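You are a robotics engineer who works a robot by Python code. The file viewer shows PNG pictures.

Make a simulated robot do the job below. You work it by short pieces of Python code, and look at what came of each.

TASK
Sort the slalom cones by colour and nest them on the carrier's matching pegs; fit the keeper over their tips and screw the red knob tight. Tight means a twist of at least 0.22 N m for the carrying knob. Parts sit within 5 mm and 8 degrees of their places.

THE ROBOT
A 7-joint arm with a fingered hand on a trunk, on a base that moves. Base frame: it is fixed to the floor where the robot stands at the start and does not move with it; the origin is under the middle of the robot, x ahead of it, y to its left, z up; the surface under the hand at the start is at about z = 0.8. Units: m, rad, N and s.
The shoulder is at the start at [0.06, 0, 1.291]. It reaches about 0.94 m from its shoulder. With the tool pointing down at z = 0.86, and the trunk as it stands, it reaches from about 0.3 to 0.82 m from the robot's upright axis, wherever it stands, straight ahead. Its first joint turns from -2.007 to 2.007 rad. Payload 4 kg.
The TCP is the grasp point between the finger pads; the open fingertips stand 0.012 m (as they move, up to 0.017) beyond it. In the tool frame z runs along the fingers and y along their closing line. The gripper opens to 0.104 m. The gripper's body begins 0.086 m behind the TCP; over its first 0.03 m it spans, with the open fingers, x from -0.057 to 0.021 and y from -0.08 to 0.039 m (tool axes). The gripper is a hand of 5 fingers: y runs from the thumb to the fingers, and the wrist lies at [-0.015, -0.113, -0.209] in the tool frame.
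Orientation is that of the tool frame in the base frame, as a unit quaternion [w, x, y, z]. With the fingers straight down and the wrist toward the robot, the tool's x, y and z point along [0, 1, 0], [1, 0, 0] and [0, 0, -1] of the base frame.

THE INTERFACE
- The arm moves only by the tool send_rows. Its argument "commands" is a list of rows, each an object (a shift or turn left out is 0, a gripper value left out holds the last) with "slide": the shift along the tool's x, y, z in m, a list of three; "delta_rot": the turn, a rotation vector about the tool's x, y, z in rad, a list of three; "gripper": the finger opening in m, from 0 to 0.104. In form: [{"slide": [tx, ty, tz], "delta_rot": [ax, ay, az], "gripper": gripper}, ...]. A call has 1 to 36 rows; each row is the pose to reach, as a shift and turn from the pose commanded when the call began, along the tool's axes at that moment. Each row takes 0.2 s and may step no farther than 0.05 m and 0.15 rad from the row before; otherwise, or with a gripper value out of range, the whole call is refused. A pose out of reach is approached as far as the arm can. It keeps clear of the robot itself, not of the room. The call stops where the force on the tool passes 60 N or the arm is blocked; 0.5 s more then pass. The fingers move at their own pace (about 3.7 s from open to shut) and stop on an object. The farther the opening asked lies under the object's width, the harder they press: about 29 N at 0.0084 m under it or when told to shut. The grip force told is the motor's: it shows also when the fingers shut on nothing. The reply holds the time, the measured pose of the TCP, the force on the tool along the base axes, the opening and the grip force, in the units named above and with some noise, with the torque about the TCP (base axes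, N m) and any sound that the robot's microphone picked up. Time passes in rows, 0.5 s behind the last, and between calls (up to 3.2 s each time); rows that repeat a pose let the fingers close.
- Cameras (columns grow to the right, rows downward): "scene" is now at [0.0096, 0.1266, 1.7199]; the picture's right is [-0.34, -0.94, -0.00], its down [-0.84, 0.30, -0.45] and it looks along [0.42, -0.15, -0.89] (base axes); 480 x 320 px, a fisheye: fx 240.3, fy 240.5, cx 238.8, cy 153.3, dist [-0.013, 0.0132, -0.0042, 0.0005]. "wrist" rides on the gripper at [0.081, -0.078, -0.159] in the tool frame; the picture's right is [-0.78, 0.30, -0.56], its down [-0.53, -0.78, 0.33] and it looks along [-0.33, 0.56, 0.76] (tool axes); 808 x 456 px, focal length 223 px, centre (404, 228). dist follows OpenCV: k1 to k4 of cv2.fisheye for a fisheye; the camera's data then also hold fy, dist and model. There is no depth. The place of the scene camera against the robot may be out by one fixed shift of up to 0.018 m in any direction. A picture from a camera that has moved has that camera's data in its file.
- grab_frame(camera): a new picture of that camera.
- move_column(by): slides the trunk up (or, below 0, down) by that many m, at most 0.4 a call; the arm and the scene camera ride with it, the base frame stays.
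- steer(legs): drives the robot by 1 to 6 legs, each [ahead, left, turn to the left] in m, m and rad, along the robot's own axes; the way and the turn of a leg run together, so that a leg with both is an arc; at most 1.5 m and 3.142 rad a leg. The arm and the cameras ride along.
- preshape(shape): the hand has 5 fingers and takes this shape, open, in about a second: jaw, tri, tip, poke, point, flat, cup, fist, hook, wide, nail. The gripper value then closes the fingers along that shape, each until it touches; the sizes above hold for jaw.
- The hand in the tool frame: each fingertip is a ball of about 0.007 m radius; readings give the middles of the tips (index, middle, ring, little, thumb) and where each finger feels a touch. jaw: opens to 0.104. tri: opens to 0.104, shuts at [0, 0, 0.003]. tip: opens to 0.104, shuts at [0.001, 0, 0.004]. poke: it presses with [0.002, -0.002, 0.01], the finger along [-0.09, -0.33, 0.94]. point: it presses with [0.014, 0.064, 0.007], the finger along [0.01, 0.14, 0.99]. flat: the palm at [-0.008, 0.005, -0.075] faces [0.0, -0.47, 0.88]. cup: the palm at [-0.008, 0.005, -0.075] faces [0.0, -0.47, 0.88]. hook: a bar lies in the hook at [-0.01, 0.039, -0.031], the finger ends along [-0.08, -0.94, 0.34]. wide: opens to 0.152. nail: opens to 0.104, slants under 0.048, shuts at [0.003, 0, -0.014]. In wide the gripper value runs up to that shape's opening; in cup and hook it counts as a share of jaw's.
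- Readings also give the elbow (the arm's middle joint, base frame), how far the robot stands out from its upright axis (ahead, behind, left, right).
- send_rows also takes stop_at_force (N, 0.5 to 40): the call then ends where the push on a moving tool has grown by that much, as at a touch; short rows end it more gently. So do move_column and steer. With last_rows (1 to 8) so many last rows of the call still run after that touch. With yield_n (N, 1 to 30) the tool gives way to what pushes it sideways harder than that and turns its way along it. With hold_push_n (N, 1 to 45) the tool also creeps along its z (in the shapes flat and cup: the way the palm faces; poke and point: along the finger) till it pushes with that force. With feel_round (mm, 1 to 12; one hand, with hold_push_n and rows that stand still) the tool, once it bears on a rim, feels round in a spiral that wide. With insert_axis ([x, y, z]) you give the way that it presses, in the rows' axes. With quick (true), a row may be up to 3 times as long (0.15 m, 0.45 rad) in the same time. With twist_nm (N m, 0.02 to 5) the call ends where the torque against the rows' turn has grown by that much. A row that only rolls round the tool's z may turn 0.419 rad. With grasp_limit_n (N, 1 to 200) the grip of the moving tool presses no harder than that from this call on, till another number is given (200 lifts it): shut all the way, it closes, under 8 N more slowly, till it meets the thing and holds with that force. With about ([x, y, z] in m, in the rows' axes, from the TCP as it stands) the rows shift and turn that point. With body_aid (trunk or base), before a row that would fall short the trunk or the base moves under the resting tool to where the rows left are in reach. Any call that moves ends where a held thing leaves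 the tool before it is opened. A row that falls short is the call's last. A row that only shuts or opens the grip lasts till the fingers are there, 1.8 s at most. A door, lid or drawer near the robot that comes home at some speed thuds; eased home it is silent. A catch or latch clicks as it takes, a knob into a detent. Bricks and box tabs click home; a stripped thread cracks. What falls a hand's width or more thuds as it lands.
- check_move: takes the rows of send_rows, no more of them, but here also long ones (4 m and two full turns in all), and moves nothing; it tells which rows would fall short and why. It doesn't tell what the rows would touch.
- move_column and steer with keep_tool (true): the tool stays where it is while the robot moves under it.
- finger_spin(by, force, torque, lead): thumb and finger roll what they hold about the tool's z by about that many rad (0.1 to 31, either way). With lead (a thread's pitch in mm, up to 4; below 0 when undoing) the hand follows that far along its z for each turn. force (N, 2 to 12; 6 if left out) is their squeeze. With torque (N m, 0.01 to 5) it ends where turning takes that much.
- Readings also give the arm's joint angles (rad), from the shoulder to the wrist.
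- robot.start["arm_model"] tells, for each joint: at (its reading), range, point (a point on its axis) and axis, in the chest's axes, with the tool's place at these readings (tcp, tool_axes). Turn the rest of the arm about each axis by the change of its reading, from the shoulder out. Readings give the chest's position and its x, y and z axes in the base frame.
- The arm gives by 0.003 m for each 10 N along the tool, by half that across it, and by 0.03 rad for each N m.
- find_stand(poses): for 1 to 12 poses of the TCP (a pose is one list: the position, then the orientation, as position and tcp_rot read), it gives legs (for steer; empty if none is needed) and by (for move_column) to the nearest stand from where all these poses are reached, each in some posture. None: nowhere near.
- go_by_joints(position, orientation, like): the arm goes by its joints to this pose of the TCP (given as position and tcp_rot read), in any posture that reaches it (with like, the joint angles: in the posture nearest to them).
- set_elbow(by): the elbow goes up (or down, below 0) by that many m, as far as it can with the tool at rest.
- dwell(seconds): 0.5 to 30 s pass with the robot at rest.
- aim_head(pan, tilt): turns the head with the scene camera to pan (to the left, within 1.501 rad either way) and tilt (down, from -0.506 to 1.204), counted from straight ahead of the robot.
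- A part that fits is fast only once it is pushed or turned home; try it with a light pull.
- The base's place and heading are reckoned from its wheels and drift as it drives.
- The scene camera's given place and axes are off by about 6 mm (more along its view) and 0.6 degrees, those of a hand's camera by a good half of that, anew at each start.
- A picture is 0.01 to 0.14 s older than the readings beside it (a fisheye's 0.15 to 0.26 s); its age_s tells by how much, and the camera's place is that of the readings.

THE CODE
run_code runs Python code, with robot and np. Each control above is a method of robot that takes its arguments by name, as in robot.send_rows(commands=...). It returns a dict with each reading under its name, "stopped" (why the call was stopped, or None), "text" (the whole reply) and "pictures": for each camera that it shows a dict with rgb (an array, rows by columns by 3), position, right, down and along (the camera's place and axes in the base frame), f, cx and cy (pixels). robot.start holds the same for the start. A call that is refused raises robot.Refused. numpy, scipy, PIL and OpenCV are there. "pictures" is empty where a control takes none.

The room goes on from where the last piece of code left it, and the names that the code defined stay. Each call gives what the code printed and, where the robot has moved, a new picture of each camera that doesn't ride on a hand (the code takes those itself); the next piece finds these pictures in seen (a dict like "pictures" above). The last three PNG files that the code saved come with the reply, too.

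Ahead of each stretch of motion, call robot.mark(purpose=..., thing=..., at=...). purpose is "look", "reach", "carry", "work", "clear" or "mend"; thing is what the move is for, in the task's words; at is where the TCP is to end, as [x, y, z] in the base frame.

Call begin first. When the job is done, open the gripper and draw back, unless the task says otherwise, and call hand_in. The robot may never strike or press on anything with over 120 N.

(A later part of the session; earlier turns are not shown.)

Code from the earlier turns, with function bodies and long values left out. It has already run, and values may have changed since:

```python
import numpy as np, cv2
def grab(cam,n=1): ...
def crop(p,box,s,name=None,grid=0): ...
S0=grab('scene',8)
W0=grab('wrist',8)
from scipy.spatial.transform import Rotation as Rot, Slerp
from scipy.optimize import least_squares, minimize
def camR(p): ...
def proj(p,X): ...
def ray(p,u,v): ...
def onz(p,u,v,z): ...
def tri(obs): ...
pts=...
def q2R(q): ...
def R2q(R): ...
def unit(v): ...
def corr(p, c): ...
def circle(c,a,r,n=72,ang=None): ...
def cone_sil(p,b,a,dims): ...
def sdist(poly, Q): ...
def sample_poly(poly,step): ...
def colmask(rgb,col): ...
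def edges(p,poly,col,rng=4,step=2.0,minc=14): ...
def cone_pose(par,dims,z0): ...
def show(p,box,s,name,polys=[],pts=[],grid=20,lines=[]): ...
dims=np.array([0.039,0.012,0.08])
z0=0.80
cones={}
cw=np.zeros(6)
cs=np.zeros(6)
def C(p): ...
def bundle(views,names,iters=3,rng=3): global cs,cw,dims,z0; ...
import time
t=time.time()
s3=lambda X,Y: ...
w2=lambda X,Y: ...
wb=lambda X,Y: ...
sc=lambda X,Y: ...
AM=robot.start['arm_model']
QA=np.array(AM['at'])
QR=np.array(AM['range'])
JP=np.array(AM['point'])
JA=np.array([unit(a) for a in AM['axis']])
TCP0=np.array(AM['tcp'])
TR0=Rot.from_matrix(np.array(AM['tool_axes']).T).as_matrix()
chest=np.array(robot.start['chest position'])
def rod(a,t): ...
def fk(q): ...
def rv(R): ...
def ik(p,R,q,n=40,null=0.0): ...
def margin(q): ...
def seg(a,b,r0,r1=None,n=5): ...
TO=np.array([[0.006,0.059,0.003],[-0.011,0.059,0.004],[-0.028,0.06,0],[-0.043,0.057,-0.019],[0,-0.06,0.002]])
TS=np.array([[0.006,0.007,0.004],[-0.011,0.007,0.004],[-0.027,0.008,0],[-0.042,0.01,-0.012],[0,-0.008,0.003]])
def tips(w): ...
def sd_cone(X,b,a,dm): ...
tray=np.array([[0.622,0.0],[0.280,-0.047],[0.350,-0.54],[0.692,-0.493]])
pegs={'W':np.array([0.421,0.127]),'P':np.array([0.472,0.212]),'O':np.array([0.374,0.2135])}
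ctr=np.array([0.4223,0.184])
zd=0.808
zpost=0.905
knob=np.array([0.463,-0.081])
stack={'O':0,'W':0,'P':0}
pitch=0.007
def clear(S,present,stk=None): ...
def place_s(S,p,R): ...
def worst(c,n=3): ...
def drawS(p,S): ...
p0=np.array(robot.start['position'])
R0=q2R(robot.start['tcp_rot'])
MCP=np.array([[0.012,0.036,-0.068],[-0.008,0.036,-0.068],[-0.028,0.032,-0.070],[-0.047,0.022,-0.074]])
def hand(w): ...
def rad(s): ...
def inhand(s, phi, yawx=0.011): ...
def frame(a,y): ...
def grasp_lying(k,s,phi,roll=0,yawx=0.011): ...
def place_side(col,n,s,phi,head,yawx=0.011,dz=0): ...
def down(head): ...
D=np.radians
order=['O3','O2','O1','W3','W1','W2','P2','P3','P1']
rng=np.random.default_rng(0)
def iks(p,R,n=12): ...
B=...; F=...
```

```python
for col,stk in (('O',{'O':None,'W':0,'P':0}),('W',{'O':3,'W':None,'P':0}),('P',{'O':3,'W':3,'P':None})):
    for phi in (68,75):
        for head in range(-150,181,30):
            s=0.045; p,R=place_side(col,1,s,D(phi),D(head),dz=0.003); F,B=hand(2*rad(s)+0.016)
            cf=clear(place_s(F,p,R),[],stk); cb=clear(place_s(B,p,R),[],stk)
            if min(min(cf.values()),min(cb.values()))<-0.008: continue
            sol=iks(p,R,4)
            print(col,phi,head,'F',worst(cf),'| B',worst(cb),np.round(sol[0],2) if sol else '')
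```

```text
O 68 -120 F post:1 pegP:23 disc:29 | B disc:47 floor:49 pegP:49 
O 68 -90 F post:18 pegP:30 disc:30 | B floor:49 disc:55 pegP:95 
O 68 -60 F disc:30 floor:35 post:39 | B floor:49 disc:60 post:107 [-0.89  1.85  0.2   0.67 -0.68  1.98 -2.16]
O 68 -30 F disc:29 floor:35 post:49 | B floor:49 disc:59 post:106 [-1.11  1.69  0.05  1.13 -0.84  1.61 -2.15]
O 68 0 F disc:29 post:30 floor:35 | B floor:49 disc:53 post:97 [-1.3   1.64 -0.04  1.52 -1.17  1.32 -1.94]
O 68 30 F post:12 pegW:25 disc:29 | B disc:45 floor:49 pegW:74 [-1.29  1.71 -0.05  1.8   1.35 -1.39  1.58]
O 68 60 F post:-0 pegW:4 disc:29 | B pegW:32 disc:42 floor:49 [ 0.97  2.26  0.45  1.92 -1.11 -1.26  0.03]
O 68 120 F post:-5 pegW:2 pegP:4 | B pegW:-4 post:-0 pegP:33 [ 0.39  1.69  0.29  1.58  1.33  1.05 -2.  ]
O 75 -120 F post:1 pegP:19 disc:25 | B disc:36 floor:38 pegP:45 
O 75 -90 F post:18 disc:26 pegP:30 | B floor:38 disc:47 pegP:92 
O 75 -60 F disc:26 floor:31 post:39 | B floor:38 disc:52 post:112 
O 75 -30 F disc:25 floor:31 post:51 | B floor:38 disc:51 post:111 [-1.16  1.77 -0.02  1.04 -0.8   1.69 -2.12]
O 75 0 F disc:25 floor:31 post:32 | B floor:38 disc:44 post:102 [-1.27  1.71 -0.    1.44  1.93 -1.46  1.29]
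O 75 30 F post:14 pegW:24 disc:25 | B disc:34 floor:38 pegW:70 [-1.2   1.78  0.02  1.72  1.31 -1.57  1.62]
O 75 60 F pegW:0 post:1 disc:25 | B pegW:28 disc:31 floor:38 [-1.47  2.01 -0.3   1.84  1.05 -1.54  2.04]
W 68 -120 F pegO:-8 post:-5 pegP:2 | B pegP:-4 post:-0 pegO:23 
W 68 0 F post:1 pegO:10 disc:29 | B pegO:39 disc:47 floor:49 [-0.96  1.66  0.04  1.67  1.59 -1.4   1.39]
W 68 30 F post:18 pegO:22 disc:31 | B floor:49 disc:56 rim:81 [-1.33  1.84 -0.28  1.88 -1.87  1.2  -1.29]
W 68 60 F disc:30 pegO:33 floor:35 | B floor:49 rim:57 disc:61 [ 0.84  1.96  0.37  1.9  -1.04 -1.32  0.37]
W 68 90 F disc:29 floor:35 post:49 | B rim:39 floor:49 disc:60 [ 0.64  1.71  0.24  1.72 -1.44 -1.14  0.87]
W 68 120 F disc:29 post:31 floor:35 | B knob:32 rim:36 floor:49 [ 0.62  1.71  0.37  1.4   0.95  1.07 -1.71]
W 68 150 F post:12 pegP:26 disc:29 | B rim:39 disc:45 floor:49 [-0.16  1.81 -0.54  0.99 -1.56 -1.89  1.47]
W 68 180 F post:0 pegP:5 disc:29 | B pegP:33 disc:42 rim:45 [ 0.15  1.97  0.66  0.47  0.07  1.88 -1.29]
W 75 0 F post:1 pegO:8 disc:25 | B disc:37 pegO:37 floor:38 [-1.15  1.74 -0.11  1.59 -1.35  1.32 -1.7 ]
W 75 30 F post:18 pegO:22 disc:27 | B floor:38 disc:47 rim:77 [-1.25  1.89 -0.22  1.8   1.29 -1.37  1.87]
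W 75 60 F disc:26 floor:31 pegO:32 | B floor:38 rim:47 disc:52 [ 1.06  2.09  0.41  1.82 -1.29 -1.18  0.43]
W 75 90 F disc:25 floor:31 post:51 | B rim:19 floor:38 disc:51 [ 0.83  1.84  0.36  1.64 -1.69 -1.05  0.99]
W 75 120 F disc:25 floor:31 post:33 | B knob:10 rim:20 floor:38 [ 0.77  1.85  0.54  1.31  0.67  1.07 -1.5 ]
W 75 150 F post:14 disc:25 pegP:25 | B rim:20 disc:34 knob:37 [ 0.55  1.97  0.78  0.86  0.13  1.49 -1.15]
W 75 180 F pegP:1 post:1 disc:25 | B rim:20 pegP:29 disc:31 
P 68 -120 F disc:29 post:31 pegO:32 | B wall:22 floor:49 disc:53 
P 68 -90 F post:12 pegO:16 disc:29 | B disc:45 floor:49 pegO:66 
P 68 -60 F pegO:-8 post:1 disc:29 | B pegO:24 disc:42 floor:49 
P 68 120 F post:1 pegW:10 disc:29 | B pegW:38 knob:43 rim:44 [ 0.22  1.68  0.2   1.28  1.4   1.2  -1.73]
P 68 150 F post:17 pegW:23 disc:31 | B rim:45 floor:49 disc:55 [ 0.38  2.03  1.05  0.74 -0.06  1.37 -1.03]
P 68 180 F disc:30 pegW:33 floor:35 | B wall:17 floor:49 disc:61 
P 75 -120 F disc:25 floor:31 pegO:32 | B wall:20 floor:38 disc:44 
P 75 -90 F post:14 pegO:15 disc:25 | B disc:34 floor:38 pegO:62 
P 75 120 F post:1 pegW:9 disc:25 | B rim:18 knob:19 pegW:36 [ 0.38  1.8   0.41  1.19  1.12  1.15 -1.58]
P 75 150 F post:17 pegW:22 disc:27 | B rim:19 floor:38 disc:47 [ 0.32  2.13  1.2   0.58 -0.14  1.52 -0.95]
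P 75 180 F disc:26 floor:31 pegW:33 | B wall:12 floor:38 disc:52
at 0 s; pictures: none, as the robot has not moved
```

```python
print('card',[onz(C(S0),10+X/10-.5,155+Y/10-.5,0.8) for X,Y in((1165,283),(1218,705),(470,872))])
last=robot.start; cmd=[p0.copy(),R0.copy()]
def sm(u): u=np.clip(u,0,1); return u*u*(3-2*u)
def bez(P,u):
    P=np.array(P,float)
    while len(P)>1: P=P[:-1]*(1-u)+P[1:]*u
    return P[0]
def rbez(Rs,u):
    Rs=list(Rs)
    while len(Rs)>1: Rs=[a@Rot.from_rotvec(u*rv(a.T@b)).as_matrix() for a,b in zip(Rs[:-1],Rs[1:])]
    return Rs[0]
def curve(P,Rs,u0=0,u1=1,n=120):
    def w(u):
        t=np.clip((u-u0)/(u1-u0),0,1); return 0.5*t+0.5*sm(t)
    return [(bez(P,u),rbez(Rs,w(u))) for u in np.linspace(0,1,n)]
def retime(path,v=0.042,w=0.135,ramp=3,nmin=1):
    d=np.array([max(np.linalg.norm(b[0]-a[0])/v,np.linalg.norm(rv(a[1].T@b[1]))/w,1e-9) for a,b in zip(path[:-1],path[1:])]); cs_=np.r_[0,np.cumsum(d)]
    n=nmin
    while True:
        i=np.arange(n); pr=np.minimum(1,np.minimum(i+1,n-i)/(ramp+.5))
        if pr.sum()>=cs_[-1]: break
        n+=1
    out=[]
    for s in np.cumsum(pr)/pr.sum()*cs_[-1]:
        j=min(np.searchsorted(cs_,s,'right')-1,len(d)-1); t=(s-cs_[j])/d[j]
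        out.append((path[j][0]*(1-t)+path[j+1][0]*t,rbez([path[j][1],path[j+1][1]],t)))
    return out
def mkrows(poses,grip=None):
    rows=[]
    for i,(p,R) in enumerate(poses):
        r={'slide':[float(x) for x in cmd[1].T@(p-cmd[0])],'delta_rot':[float(x) for x in rv(cmd[1].T@R)]}
        g=grip[i] if isinstance(grip,(list,np.ndarray)) else grip
        if g is not None: r['gripper']=float(g)
        rows.append(r)
    return rows
def meas(): return np.array(last['position']),q2R(last['tcp_rot'])
def send(poses,grip=None,**kw):
    global last,cmd,chest
    last=robot.send_rows(commands=mkrows(poses,grip),**kw); chest=np.array(last['chest position'])
    p,R=meas(); print(last['text'])
    print('ERR mm',(p-poses[-1][0])*1000,'rot',rv(R@poses[-1][1].T))
    cmd=[p,R] if last['stopped'] else [poses[-1][0].copy(),poses[-1][1].copy()]
    return last
def check(path,n=30):
    idx=np.unique(np.linspace(0,len(path)-1,min(n,len(path))).round().astype(int))
    r=robot.check_move(commands=mkrows([path[i] for i in idx])); print('check:',r['text']); return r
def armS(q):
    P=fk(q)[2]; return np.vstack([seg(P[1],P[3],0.07,0.06,6),seg(P[3],P[5],0.06,0.048,8),seg(P[5],P[6],0.048,0.04,3)])
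def sim(poses,w,present,q=None,stk=None,held=None,verbose=True):
    q=np.array(last['joint angles']) if q is None else q; F,B=hand(w); m={'F':{},'B':{},'A':{},'H':{}}; mm=9; em=0; jump=0; Q=[]
    for p,R in poses:
        qn,e=ik(p,R,q,12,0.03); jump=max(jump,np.abs(qn-q).max()); q=qn; Q.append(q); mm=min(mm,margin(q)); em=max(em,e)
        parts={'F':place_s(F,p,R),'B':place_s(B,p,R),'A':armS(q)}
        if held is not None: parts['H']=place_s(held,p,R)
        for n,S in parts.items():
            c=clear(S,present,stk); c['card']=(np.linalg.norm(np.maximum(np.maximum(np.array([0.26,0.46,0.8])-S[:,:3],S[:,:3]-[0.5,0.9,1.03]),0),axis=1)-S[:,3]).min()
            for k,v in c.items(): m[n][k]=min(m[n].get(k,9),v)
    if verbose: print(len(poses),'rows; margin %.2f err %.4f jump %.2f'%(mm,em,jump),'end',np.round(q,2),' | '.join(n+' '+worst(c) for n,c in m.items() if c))
    return np.array(Q)
def coneS(bt,at): 
    X=np.vstack([circle(bt,at,dims[0],16),circle(bt+at*dims[2],at,dims[1],6)]); return np.c_[X,np.zeros(len(X))]
def top_grasp(xy,zb,head,s=0.06):
    R=down(head); return np.r_[xy,zb+s]-R@np.array([-0.002,0,0.005]),R
up=np.array([0,0,1.])
present=list(order)
pg,Rg=top_grasp(cones['O3'],z0,D(10))
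path1=retime(curve([cmd[0],pg+[0,0,0.2],pg+0.075*up],[cmd[1],Rg]))
Q=sim(path1,0.066,present)
for head in (80,100,120):
    pp,Rp=top_grasp(pegs['O'],zd,D(head))
    path2=retime(curve([pg,pg+0.2*up,pp+0.22*up,pp+0.07*up],[Rg,Rp],0.1,0.95))
    Q2=sim(path2+[(pp,Rp)],0.056,present[1:],Q[-1],{'O':None,'W':0,'P':0},coneS(np.array([-0.002,0,0.065]),-up))
check(path1+[(pg,Rg)]+path2)
```

```text
card [array([0.4779, 0.4795, 0.8   ]), array([0.2858, 0.4892, 0.8   ]), array([0.2992, 0.9096, 0.8   ])]
13 rows; margin 0.21 err 0.0000 jump 0.20 end [ 0.86  1.53  0.28  0.52  0.39  0.8  -1.3 ] F wall:37 O3:54 rim:104 | B wall:59 O3:121 rim:178 | A wall:135 O3:180 rim:232
23 rows; margin 0.27 err 0.0000 jump 0.23 end [ 0.37  1.4   0.69  1.98  0.18 -0.16 -1.79] F wall:39 post:42 rim:42 | B post:45 wall:60 pegP:87 | A post:94 pegW:133 wall:135 | H disc:0 rim:5 post:5
23 rows; margin 0.27 err 0.0000 jump 0.23 end [ 0.29  1.35  0.63  1.86  0.05  0.16 -1.86] F post:29 wall:39 pegW:41 | B post:51 wall:60 pegP:93 | A post:87 pegW:131 wall:135 | H disc:0 rim:5 post:6
23 rows; margin 0.27 err 0.0000 jump 0.22 end [ 0.22  1.35  0.63  1.74 -0.12  0.45 -1.94] F post:15 pegW:38 wall:39 | B post:57 wall:60 pegP:101 | A post:83 pegW:131 wall:135 | H disc:0 rim:5 post:6
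check: every row is in reach
fingertips at the last pose, as now bent (base frame): [[0.338, 0.261, 0.94], [0.352, 0.27, 0.939], [0.367, 0.279, 0.943], [0.381, 0.285, 0.962], [0.402, 0.163, 0.941]]
at 0 s; pictures: scene
```

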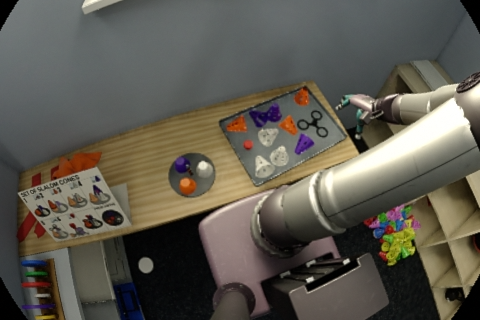

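```python
robot.mark(purpose='reach',thing='upright orange cone',at=[float(x) for x in pg])
send(path1,0.066)
W1=grab('wrist',4)
show(W1,(0,0,808,456),2,'a.png',[cone_sil(C(W1),*cone_pose(cones[k],dims,z0),dims) for k in present if (cone_pose(cones[k],dims,z0)[0]-W1['position'])@W1['along']>0.1],grid=50)
```

```text
time_s: 4.0
position: [0.634, -0.4351, 0.9416]
tcp_rot: [0.001, 0.644, 0.765, 0.002]
force: [-0.2, -0.1, 0.4]
wrist_torque: [0.02, 0.0, 0.0]
width: 0.0668
finger_force: 0.0
shape: jaw
fingertips: [[0.006, 0.04, 0.0044], [-0.0112, 0.0401, 0.004], [-0.0265, 0.041, 0.0001], [-0.0426, 0.0407, -0.0121], [-0.0002, -0.041, 0.0024]]
joint angles: [0.881, 1.511, 0.318, 0.562, 0.356, 0.778, -1.302]
elbow: [0.2813, -0.2678, 1.3119]
joints allow a turn about the tool's z of: [2.094, -0.175]
trunk travel left (down, up): [-0.871, 0.119]
robot x, y, heading: [-0.0018, -0.0023, -0.002]
stands out: [0.706, 0.276, 0.276, 0.527]
chest position: [0.0025, -0.0021, 1.2906]
chest axes: [[1.0, 0.0, -0.0017], [0.0, 1.0, 0.0012], [0.0017, -0.0012, 1.0]]
head pan, tilt: [-0.347, 1.103]
ERR mm [-0.8813  1.1195  0.1527] rot [ 0.0018 -0.0041 -0.0032]
at 4 s; pictures: scene, a.png
```

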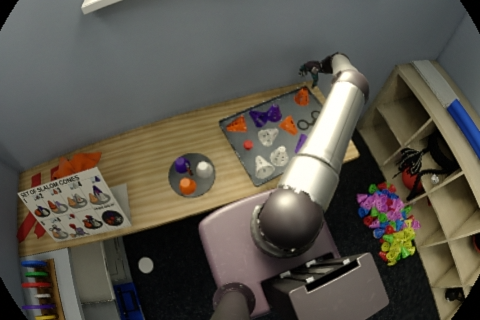

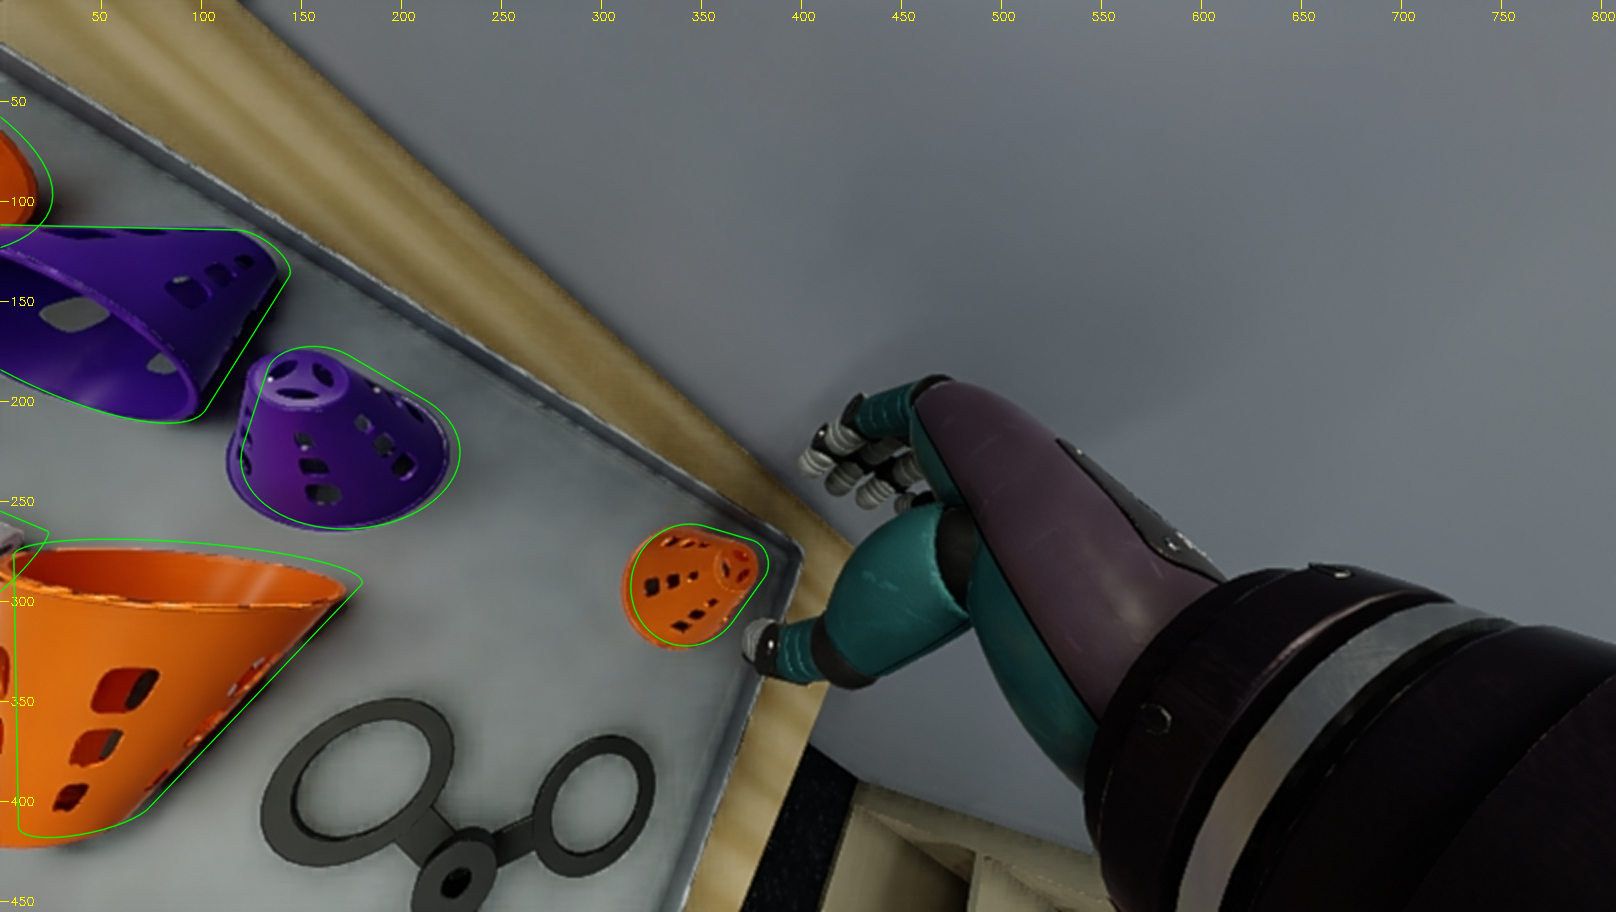

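```python
views=[(W0,None),(S0,None),(W1,['O3','P2','P1','O2'])]
bundle(views,list(cones),1,rng=9); bundle(views,list(cones),2,rng=3)
show(W1,(0,0,808,456),2,'a.png',[cone_sil(C(W1),*cone_pose(cones[k],dims,z0),dims) for k in ['O3','P2','P1','O2']]+drawS(C(W1),place_s(np.c_[last['fingertips'],[0.007]*5],*meas())),grid=50)
crop(W1,(110,330,350,456),6,'b.png',20)
```

```text
rms 1.3623649627614767 n 1334 
cw [ 0.0005  0.      0.0023  0.0048 -0.      0.01  ] 
cs [ 0.0085 -0.0023  0.0017  0.0037 -0.0031 -0.003 ] 
dims [0.0378 0.0122 0.0787] z0 0.8059050265657021 bias [-0.0009 -0.0002]
O1 [ 0.5654 -0.1017  1.3606]
O2 [ 0.5216 -0.2783 -2.7314]
P1 [ 0.5565 -0.1837  0.3211]
P3 [ 0.3976 -0.3345  2.0534]
W1 [ 0.3222 -0.1013 -0.0245]
W2 [ 0.4645 -0.1607 -1.1537]
W3 [ 0.3732 -0.1957]
P2 [ 0.584  -0.2575]
O3 [ 0.6304 -0.4344]
rms 0.6583596378506192 n 1303 
cw [ 0.0038  0.0095  0.001   0.0037 -0.0009  0.0119] 
cs [ 0.0184 -0.0011 -0.0017  0.0011 -0.0053  0.0006] 
dims [0.0384 0.0126 0.0795] z0 0.802885976318273 bias [-0.2384 -0.1383]
O1 [ 0.5602 -0.1083  1.363 ]
O2 [ 0.5157 -0.2854 -2.7346]
P1 [ 0.5508 -0.19    0.32  ]
P3 [ 0.3911 -0.3418  2.0505]
W1 [ 0.3156 -0.1078 -0.0203]
W2 [ 0.4585 -0.1668 -1.1608]
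W3 [ 0.3667 -0.2   ]
P2 [ 0.5787 -0.2645]
O3 [ 0.6249 -0.4429]
at 4 s; pictures: a.png, b.png
```

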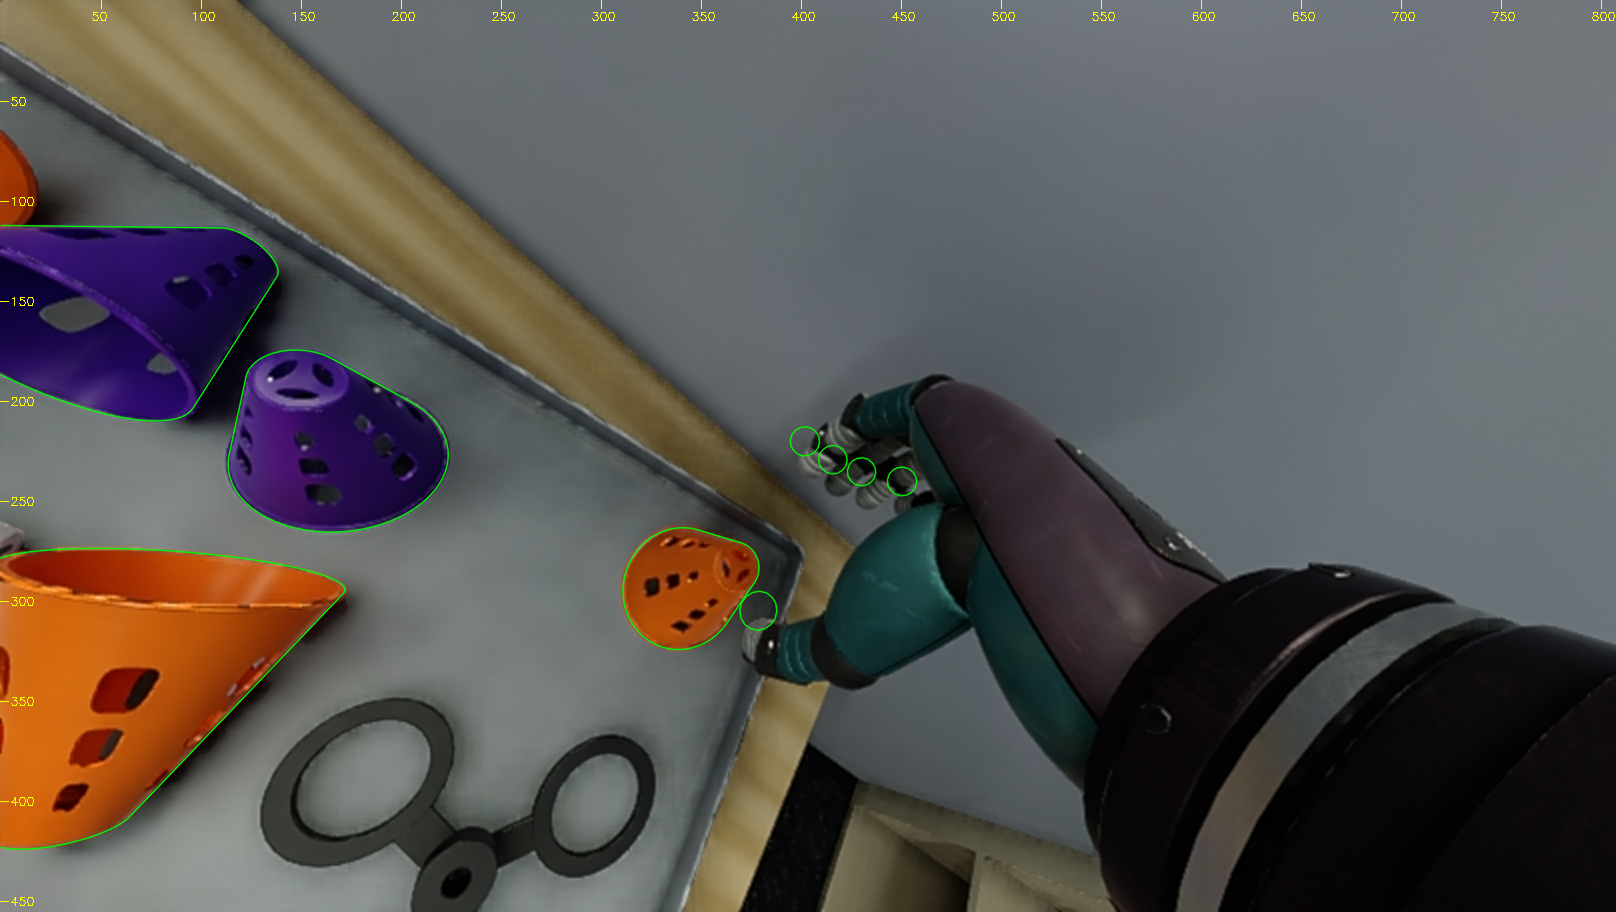

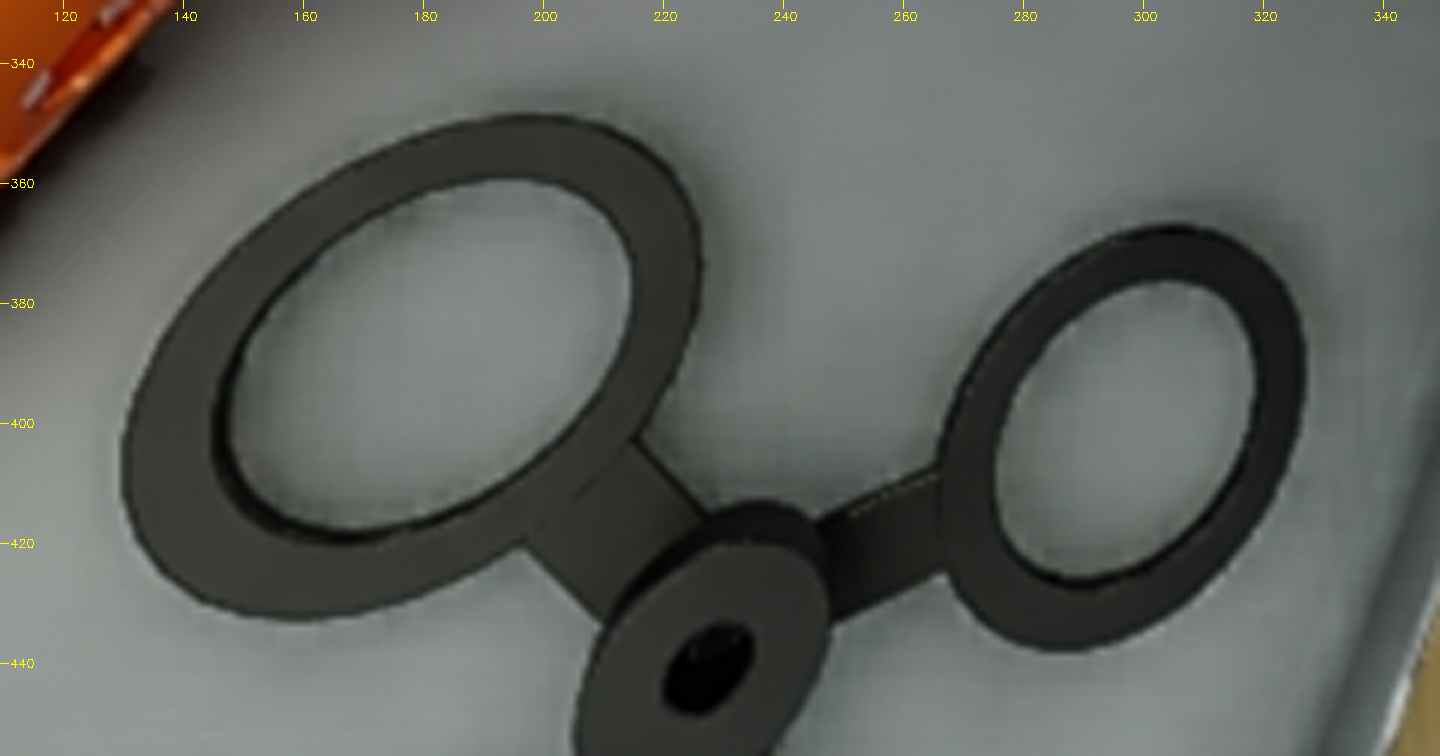

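```python
W1['pose']=meas(); W1['tips']=np.array(last['fingertips']); W0['pose']=(p0,R0); W0['tips']=np.array(robot.start['fingertips'])
for W,n in((W0,'a.png'),(W1,'b.png')):
    p,R=W['pose']; print(R.T@(W['position']-p),camR(W)@R)
    show(W,(350,190,490,375),6,n,drawS(W,place_s(np.c_[W['tips'],[0.007]*5],*W['pose'])),grid=10)
```

```text
[ 0.0814 -0.0785 -0.1592] [[-0.7764  0.2958 -0.5565]
 [-0.534  -0.7778  0.3316]
 [-0.3347  0.5546  0.7617]]
[ 0.0805 -0.0786 -0.1588] [[-0.7763  0.2964 -0.5563]
 [-0.5344 -0.7776  0.3315]
 [-0.3343  0.5547  0.762 ]]
at 4 s; pictures: a.png, b.png
```

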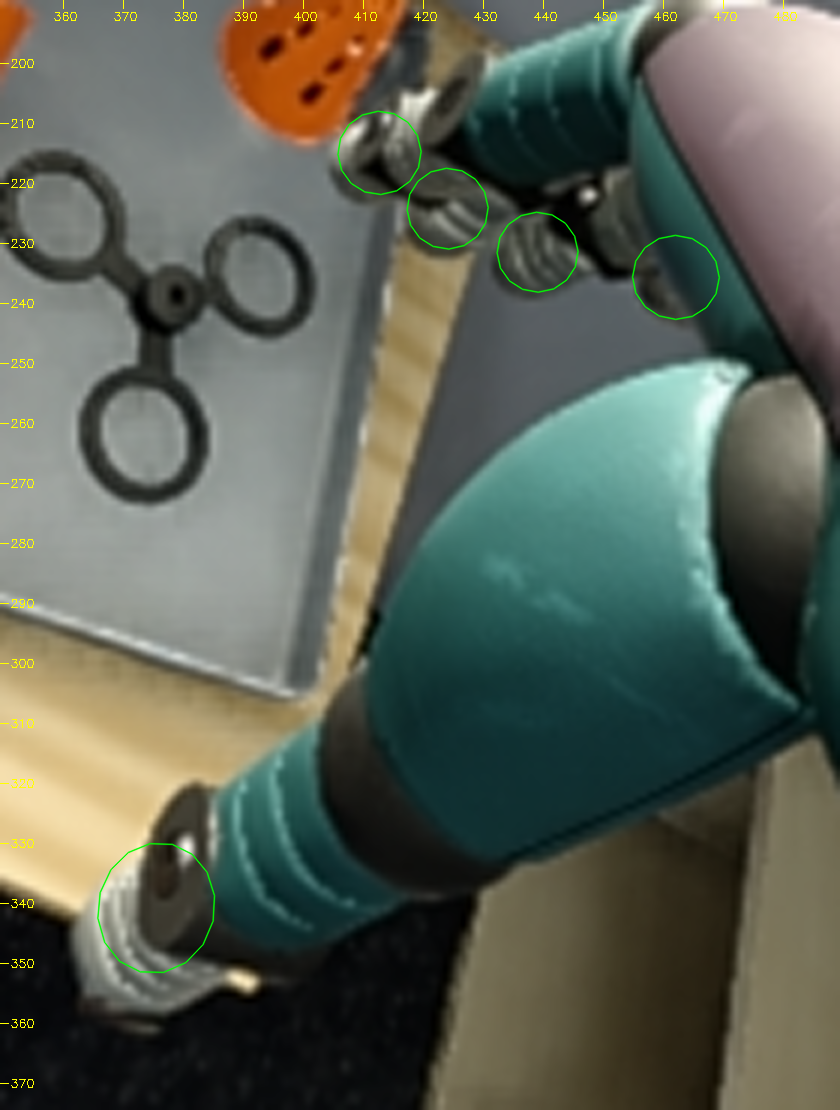

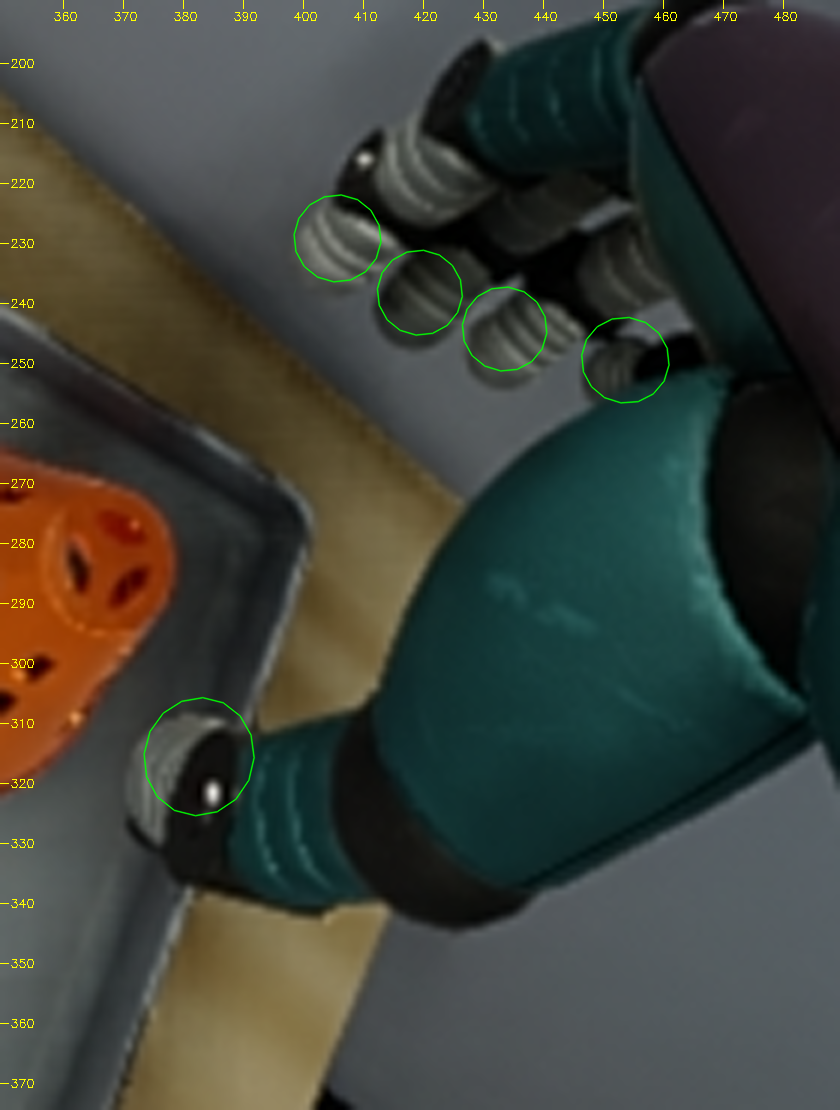

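```python
TIPX=place_s(np.c_[W1['tips'],[0]*5],*W1['pose'])[[0,1,2,4],:3]; TIPU=proj(W1,TIPX)+np.array([[-0.3,1.3],[-0.8,1.5],[-0.6,1.6],[-1.5,3]])
def C(p):
    q=corr(p,cs if p.get('model')=='fisheye' else cw)
    return corr(q,p['dv']) if 'dv' in p else q
def infront(p,b,a,dm):
    X=np.vstack([circle(b,a,dm[0],12),circle(b+a*dm[2],a,dm[1],6)]); return ((X-p['position'])@p['along']).min()>0.03
def bundle(views,names,iters=1,rng=3):
    global cw,cs,dims,z0
    nv=len(views)
    for it in range(iters):
        E=[]
        for vi,(p,nm) in enumerate(views):
            for k in (nm or names):
                if not infront(p,*cone_pose(cones[k],dims,z0),dims): continue
                e=edges(p,cone_sil(C(p),*cone_pose(cones[k],dims,z0),dims),k[0],rng=2 if p.get('model') else rng)
                if len(e)>3: E.append((vi,k,e))
        def unpack(x):
            d={};i=18+6*nv
            for k in names: n=len(cones[k]); d[k]=x[i:i+n]; i+=n
            return x[:6],x[6:12],x[12:15],x[15],x[16:18]*100,x[18:18+6*nv].reshape(nv,6),d
        def f(x):
            a,b,dm,z,bias,dv,d=unpack(x); res=[a[:3]/0.003,a[3:]/0.005,b[:3]/0.012,b[3:]/0.01,[(z-0.802)/0.01],bias/0.3,(dv/([0.0007]*3+[0.0015]*3)).ravel(),((proj(corr(W1,a),TIPX)-TIPU)/2).ravel()]
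            cams=[corr(corr(p,b if p.get('model') else a),dv[i]) for i,(p,_) in enumerate(views)]
            for vi,k,e in E:
                r=(sdist(cone_sil(cams[vi],*cone_pose(d[k],dm,z),dm),e)-bias[int(bool(cams[vi].get('model')))])/0.7
                res.append(0.6*np.sign(r)*np.sqrt(np.log1p(r*r)))
            return np.concatenate(res)
        x0=np.r_[cw,cs,dims,z0,0,0,np.concatenate([p.get('dv',np.zeros(6)) for p,_ in views]),np.concatenate([cones[k] for k in names])]
        s=least_squares(f,x0,x_scale='jac',max_nfev=20)
        cw,cs,dims,z0,bias,dv,d=unpack(s.x); cones.update(d)
        for (p,_),v in zip(views,dv): p['dv']=v
    print('cost',s.cost,'n',len(s.fun),'\ncw',cw,'\ncs',cs,'\ndims',dims,'z0',z0,'bias',bias,'\n',dv)
    for k in names: print(k,cones[k])
cw=np.array([0.0005,0,0.0023,0.0048,0,0.01]); cs=np.array([0.0085,-0.0023,0.0017,0.0037,-0.0031,-0.003]); z0=0.8055
for k in cones: cones[k][:2]+=[0.0055,0.007]
t=time.time(); bundle(views,list(cones),2,rng=4); print(time.time()-t)
```

```text
cost 100.83706200955274 n 1338 
cw [ 0.0011 -0.0004  0.001   0.0054 -0.0008  0.007 ] 
cs [ 0.0059 -0.0032  0.0002  0.0013 -0.0015 -0.0044] 
dims [0.0383 0.0127 0.0793] z0 0.804862854105101 bias [-0.1853 -0.1199] 
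 [[-0.0002  0.0002  0.0001 -0.0006 -0.0005 -0.0001]
 [ 0.     -0.      0.      0.     -0.     -0.0001]
 [ 0.0002 -0.0002 -0.0001  0.001   0.0004  0.0007]]
O1 [ 0.5645 -0.1007  1.3692]
O2 [ 0.5214 -0.2775 -2.7307]
P1 [ 0.5559 -0.182   0.3223]
P3 [ 0.3972 -0.3345  2.0528]
W1 [ 0.3207 -0.1013 -0.0129]
W2 [ 0.4637 -0.1593 -1.1571]
W3 [ 0.3723 -0.1928]
P2 [ 0.5842 -0.2563]
O3 [ 0.6312 -0.4345]
9.047701358795166
at 4 s; pictures: none, as the robot has not moved
```

```python
pg,Rg=top_grasp(cones['O3'],z0,D(10))
pa=retime(curve([cmd[0],pg+0.035*up,pg],[cmd[1],Rg]),v=0.025,ramp=2)
send(pa+[pa[-1]]*2,[0.066]*(len(pa)+1)+[0.0],grasp_limit_n=8)
W2=grab('wrist',3); W2['pose']=meas()
show(W2,(280,180,520,380),5,'a.png',[cone_sil(C(W2),*cone_pose(cones['O3'],dims,z0),dims)],grid=20)
```

```text
time_s: 8.6
position: [0.6305, -0.4309, 0.8703]
tcp_rot: [0.001, 0.644, 0.765, 0.002]
force: [0.5, -0.8, -0.6]
mean force: [-0.05, -0.05, 0.07]
wrist_torque: [0.01, -0.01, -0.03]
width: 0.0004
finger_force: 3.7
shape: jaw
fingertips: [[0.0062, 0.0018, 0.004], [-0.0112, 0.0033, 0.0031], [-0.0274, 0.0038, 0.001], [-0.0432, 0.0431, -0.0128], [0.0, -0.0085, 0.0026]]
joint angles: [0.86, 1.693, 0.333, 0.401, 0.358, 0.77, -1.347]
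elbow: [0.2897, -0.2615, 1.2485]
joints allow a turn about the tool's z of: [1.92, 0.0]
trunk travel left (down, up): [-0.871, 0.119]
robot x, y, heading: [-0.0018, -0.0023, -0.002]
stands out: [0.689, 0.276, 0.276, 0.522]
chest position: [0.0025, -0.0021, 1.2906]
chest axes: [[1.0, 0.0, -0.0017], [0.0, 1.0, 0.0012], [0.0017, -0.0012, 1.0]]
head pan, tilt: [-0.347, 1.103]
ERR mm [-0.3462  1.5874  0.4371] rot [ 0.0018 -0.0041 -0.0032]
at 9 s; pictures: scene, a.png
```

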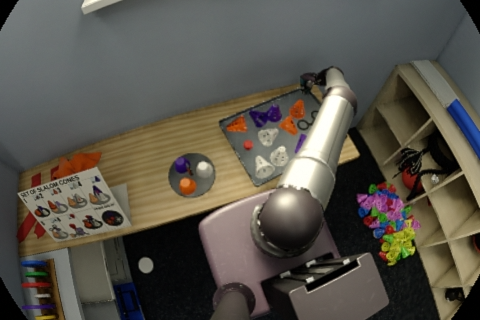

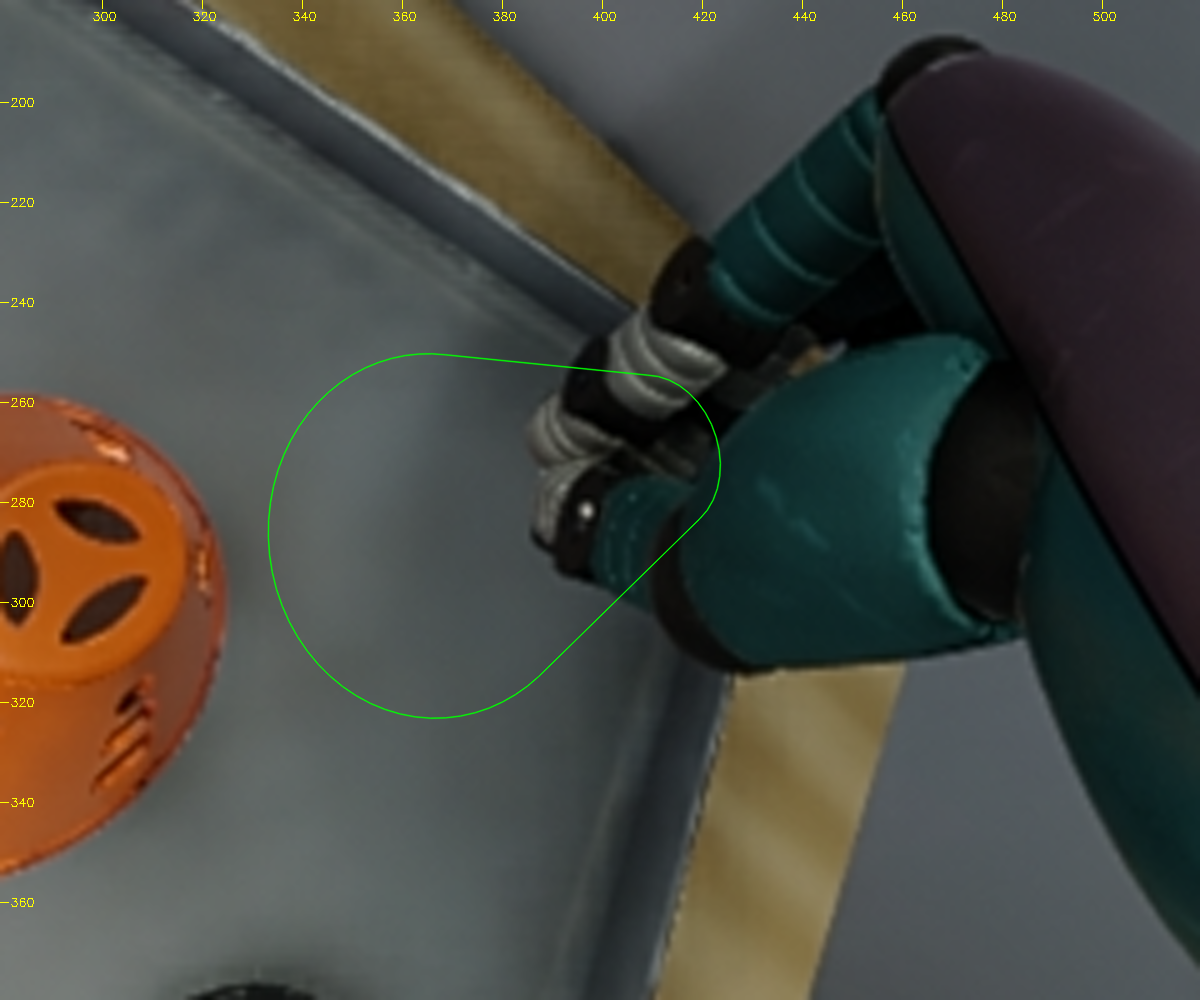

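```python
S1=grab('scene',4)
def refit(k,vs,rngs=(8,4,2.5),verbose=True):
    for rg in rngs:
        E=[(C(p),edges(p,cone_sil(C(p),*cone_pose(cones[k],dims,z0),dims),k[0],rng=min(rg,3) if p.get('model') else rg)) for p in vs]
        f=lambda x:np.concatenate([sdist(cone_sil(c,*cone_pose(x,dims,z0),dims),e)+0.18 for c,e in E if len(e)])
        s=least_squares(f,cones[k],loss='cauchy',f_scale=max(0.7,rg/4),x_scale='jac'); cones[k]=s.x
    if verbose: print(k,cones[k],'n',len(s.fun),'med',np.median(np.abs(s.fun)))
cones['O3']=onz(C(W2),294,294,z0+dims[2])[:2]
refit('O3',[W2])
def overlay(p,names,name='a.png',box=(0,0,808,456),s=2,extra=[]):
    show(p,box,s,name,[cone_sil(C(p),*cone_pose(cones[k],dims,z0),dims) for k in names if infront(p,*cone_pose(cones[k],dims,z0),dims)]+extra,grid=50 if s<4 else 20)
overlay(W2,present); overlay(S1,present,'b.png',(200,60,360,200),7)
print({k:v for k,v in last.items() if k not in('pictures','text')}.keys())
```

```text
O3 [ 0.5671 -0.3745] n 140 med 0.9263134542756222
dict_keys(['stopped', 'time_s', 'position', 'tcp_rot', 'force', 'mean force', 'wrist_torque', 'width', 'finger_force', 'shape', 'fingertips', 'joint angles', 'elbow', "joints allow a turn about the tool's z of", 'trunk travel left (down, up)', 'robot x, y, heading', 'stands out', 'chest position', 'chest axes', 'head pan, tilt'])
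at 9 s; pictures: a.png, b.png
```

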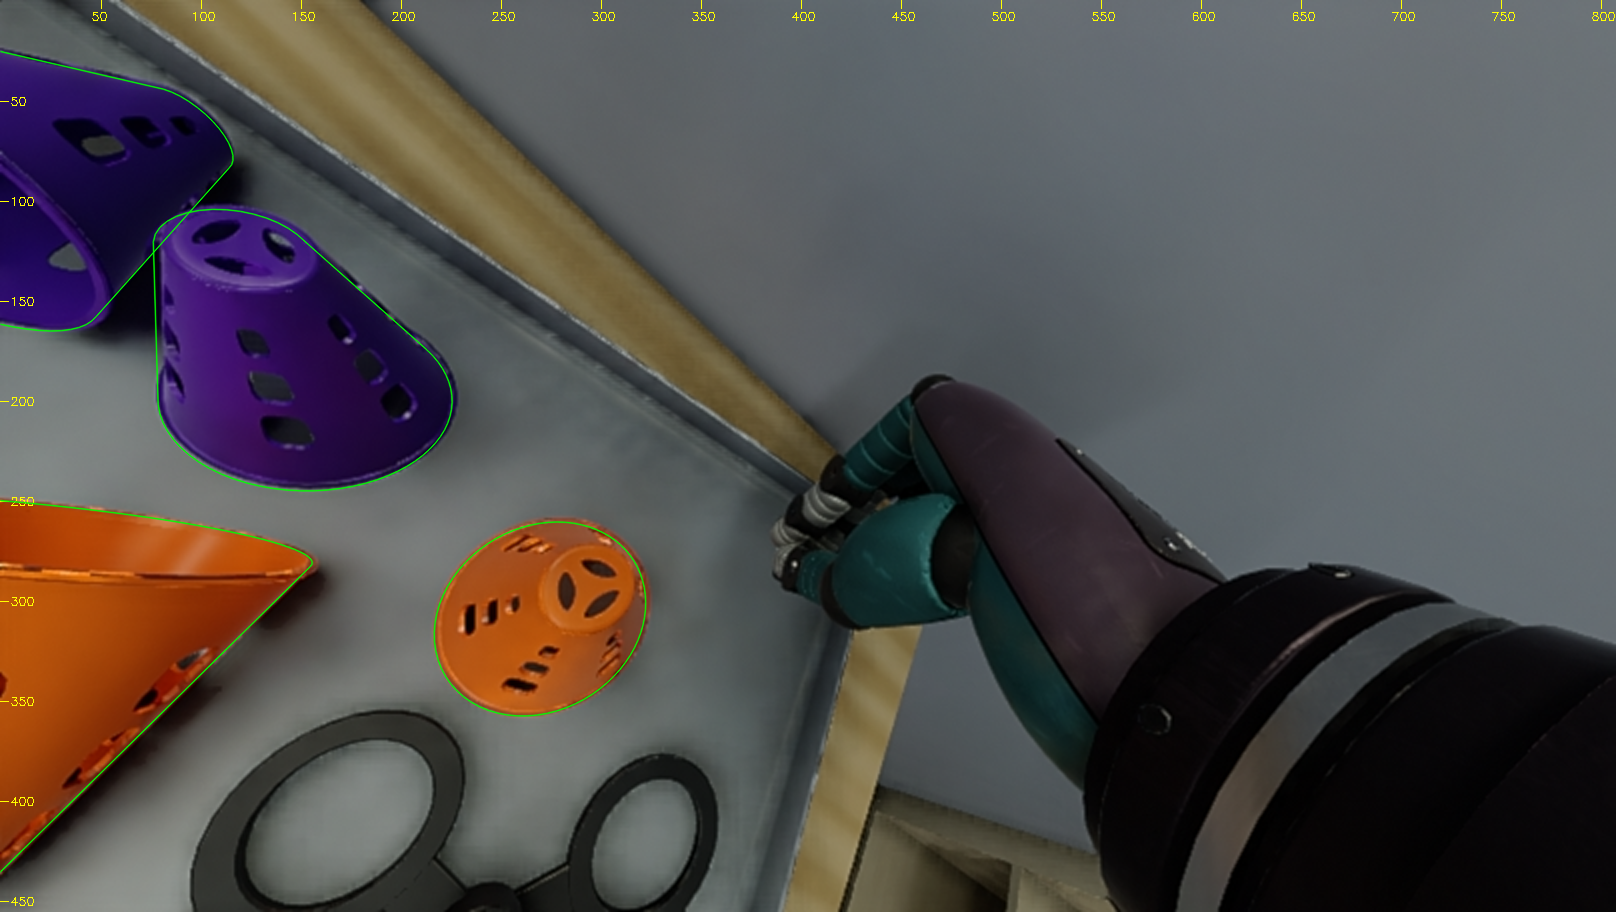

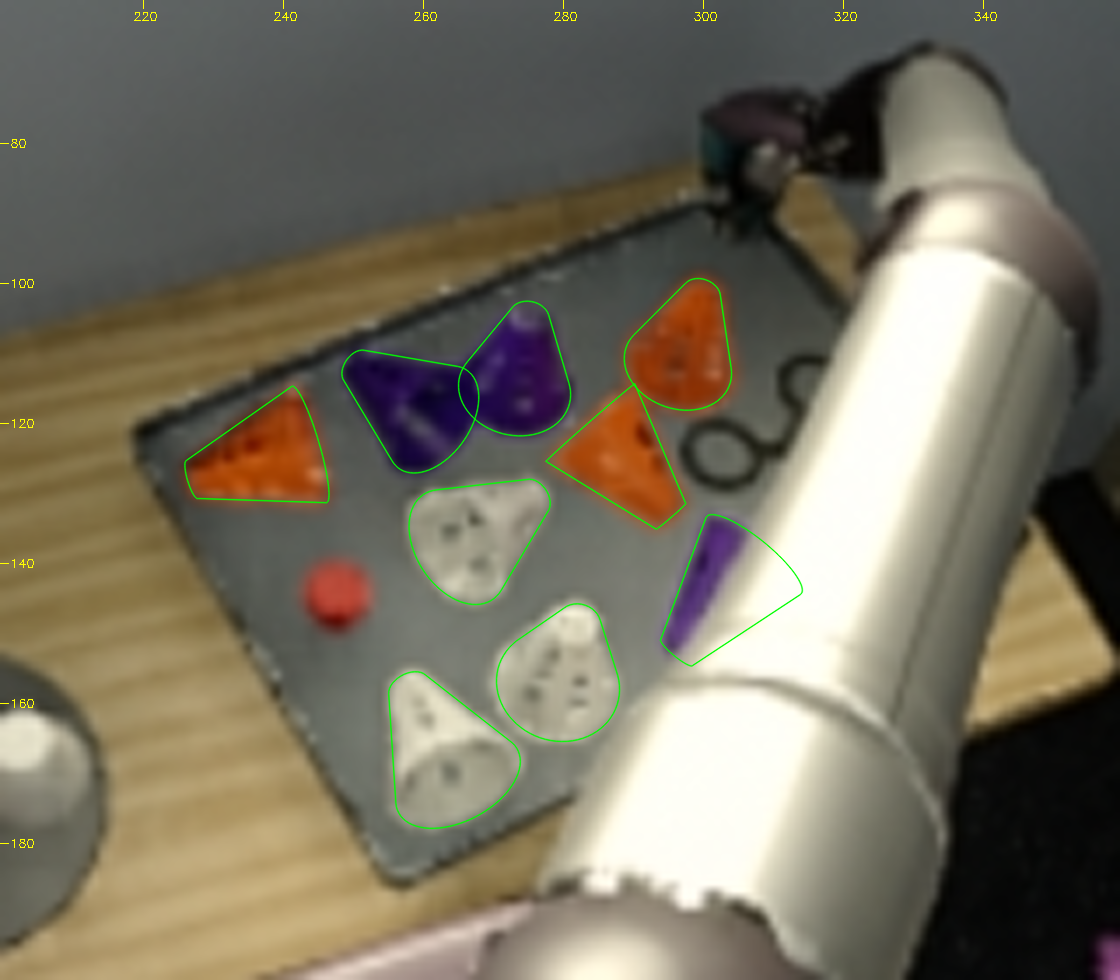

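```python
cones['O3old']=np.array([0.6312,-0.4345])
robot.mark(purpose='mend',thing='upright orange cone',at=[0.567,-0.3745,0.865])
last=robot.preshape(shape='tri'); print(last['text'])
W3=grab('wrist',3); W3['pose']=meas()
def tipcirc(W): return drawS(C(W),place_s(np.c_[last['fingertips'],[0.007]*5],*meas()))
show(W3,(340,180,520,380),5,'a.png',tipcirc(W3),grid=20)
```

```text
time_s: 9.5
position: [0.6305, -0.4309, 0.8703]
tcp_rot: [0.001, 0.644, 0.765, 0.002]
force: [-0.6, -0.8, 0.0]
wrist_torque: [0.0, 0.0, 0.03]
width: 0.0979
finger_force: 0.1
shape: tri
fingertips: [[0.0077, 0.0504, 0.0054], [-0.0089, 0.0572, 0.0037], [-0.0254, -0.0076, -0.0531], [-0.0373, -0.011, -0.0563], [0.0001, -0.0562, 0.003]]
joint angles: [0.86, 1.693, 0.333, 0.401, 0.358, 0.77, -1.349]
elbow: [0.2897, -0.2615, 1.2485]
trunk travel left (down, up): [-0.871, 0.119]
robot x, y, heading: [-0.0018, -0.0023, -0.002]
stands out: [0.708, 0.276, 0.276, 0.522]
chest position: [0.0025, -0.0021, 1.2906]
chest axes: [[1.0, 0.0, -0.0017], [0.0, 1.0, 0.0012], [0.0017, -0.0012, 1.0]]
head pan, tilt: [-0.347, 1.103]
at 10 s; pictures: scene, a.png
```

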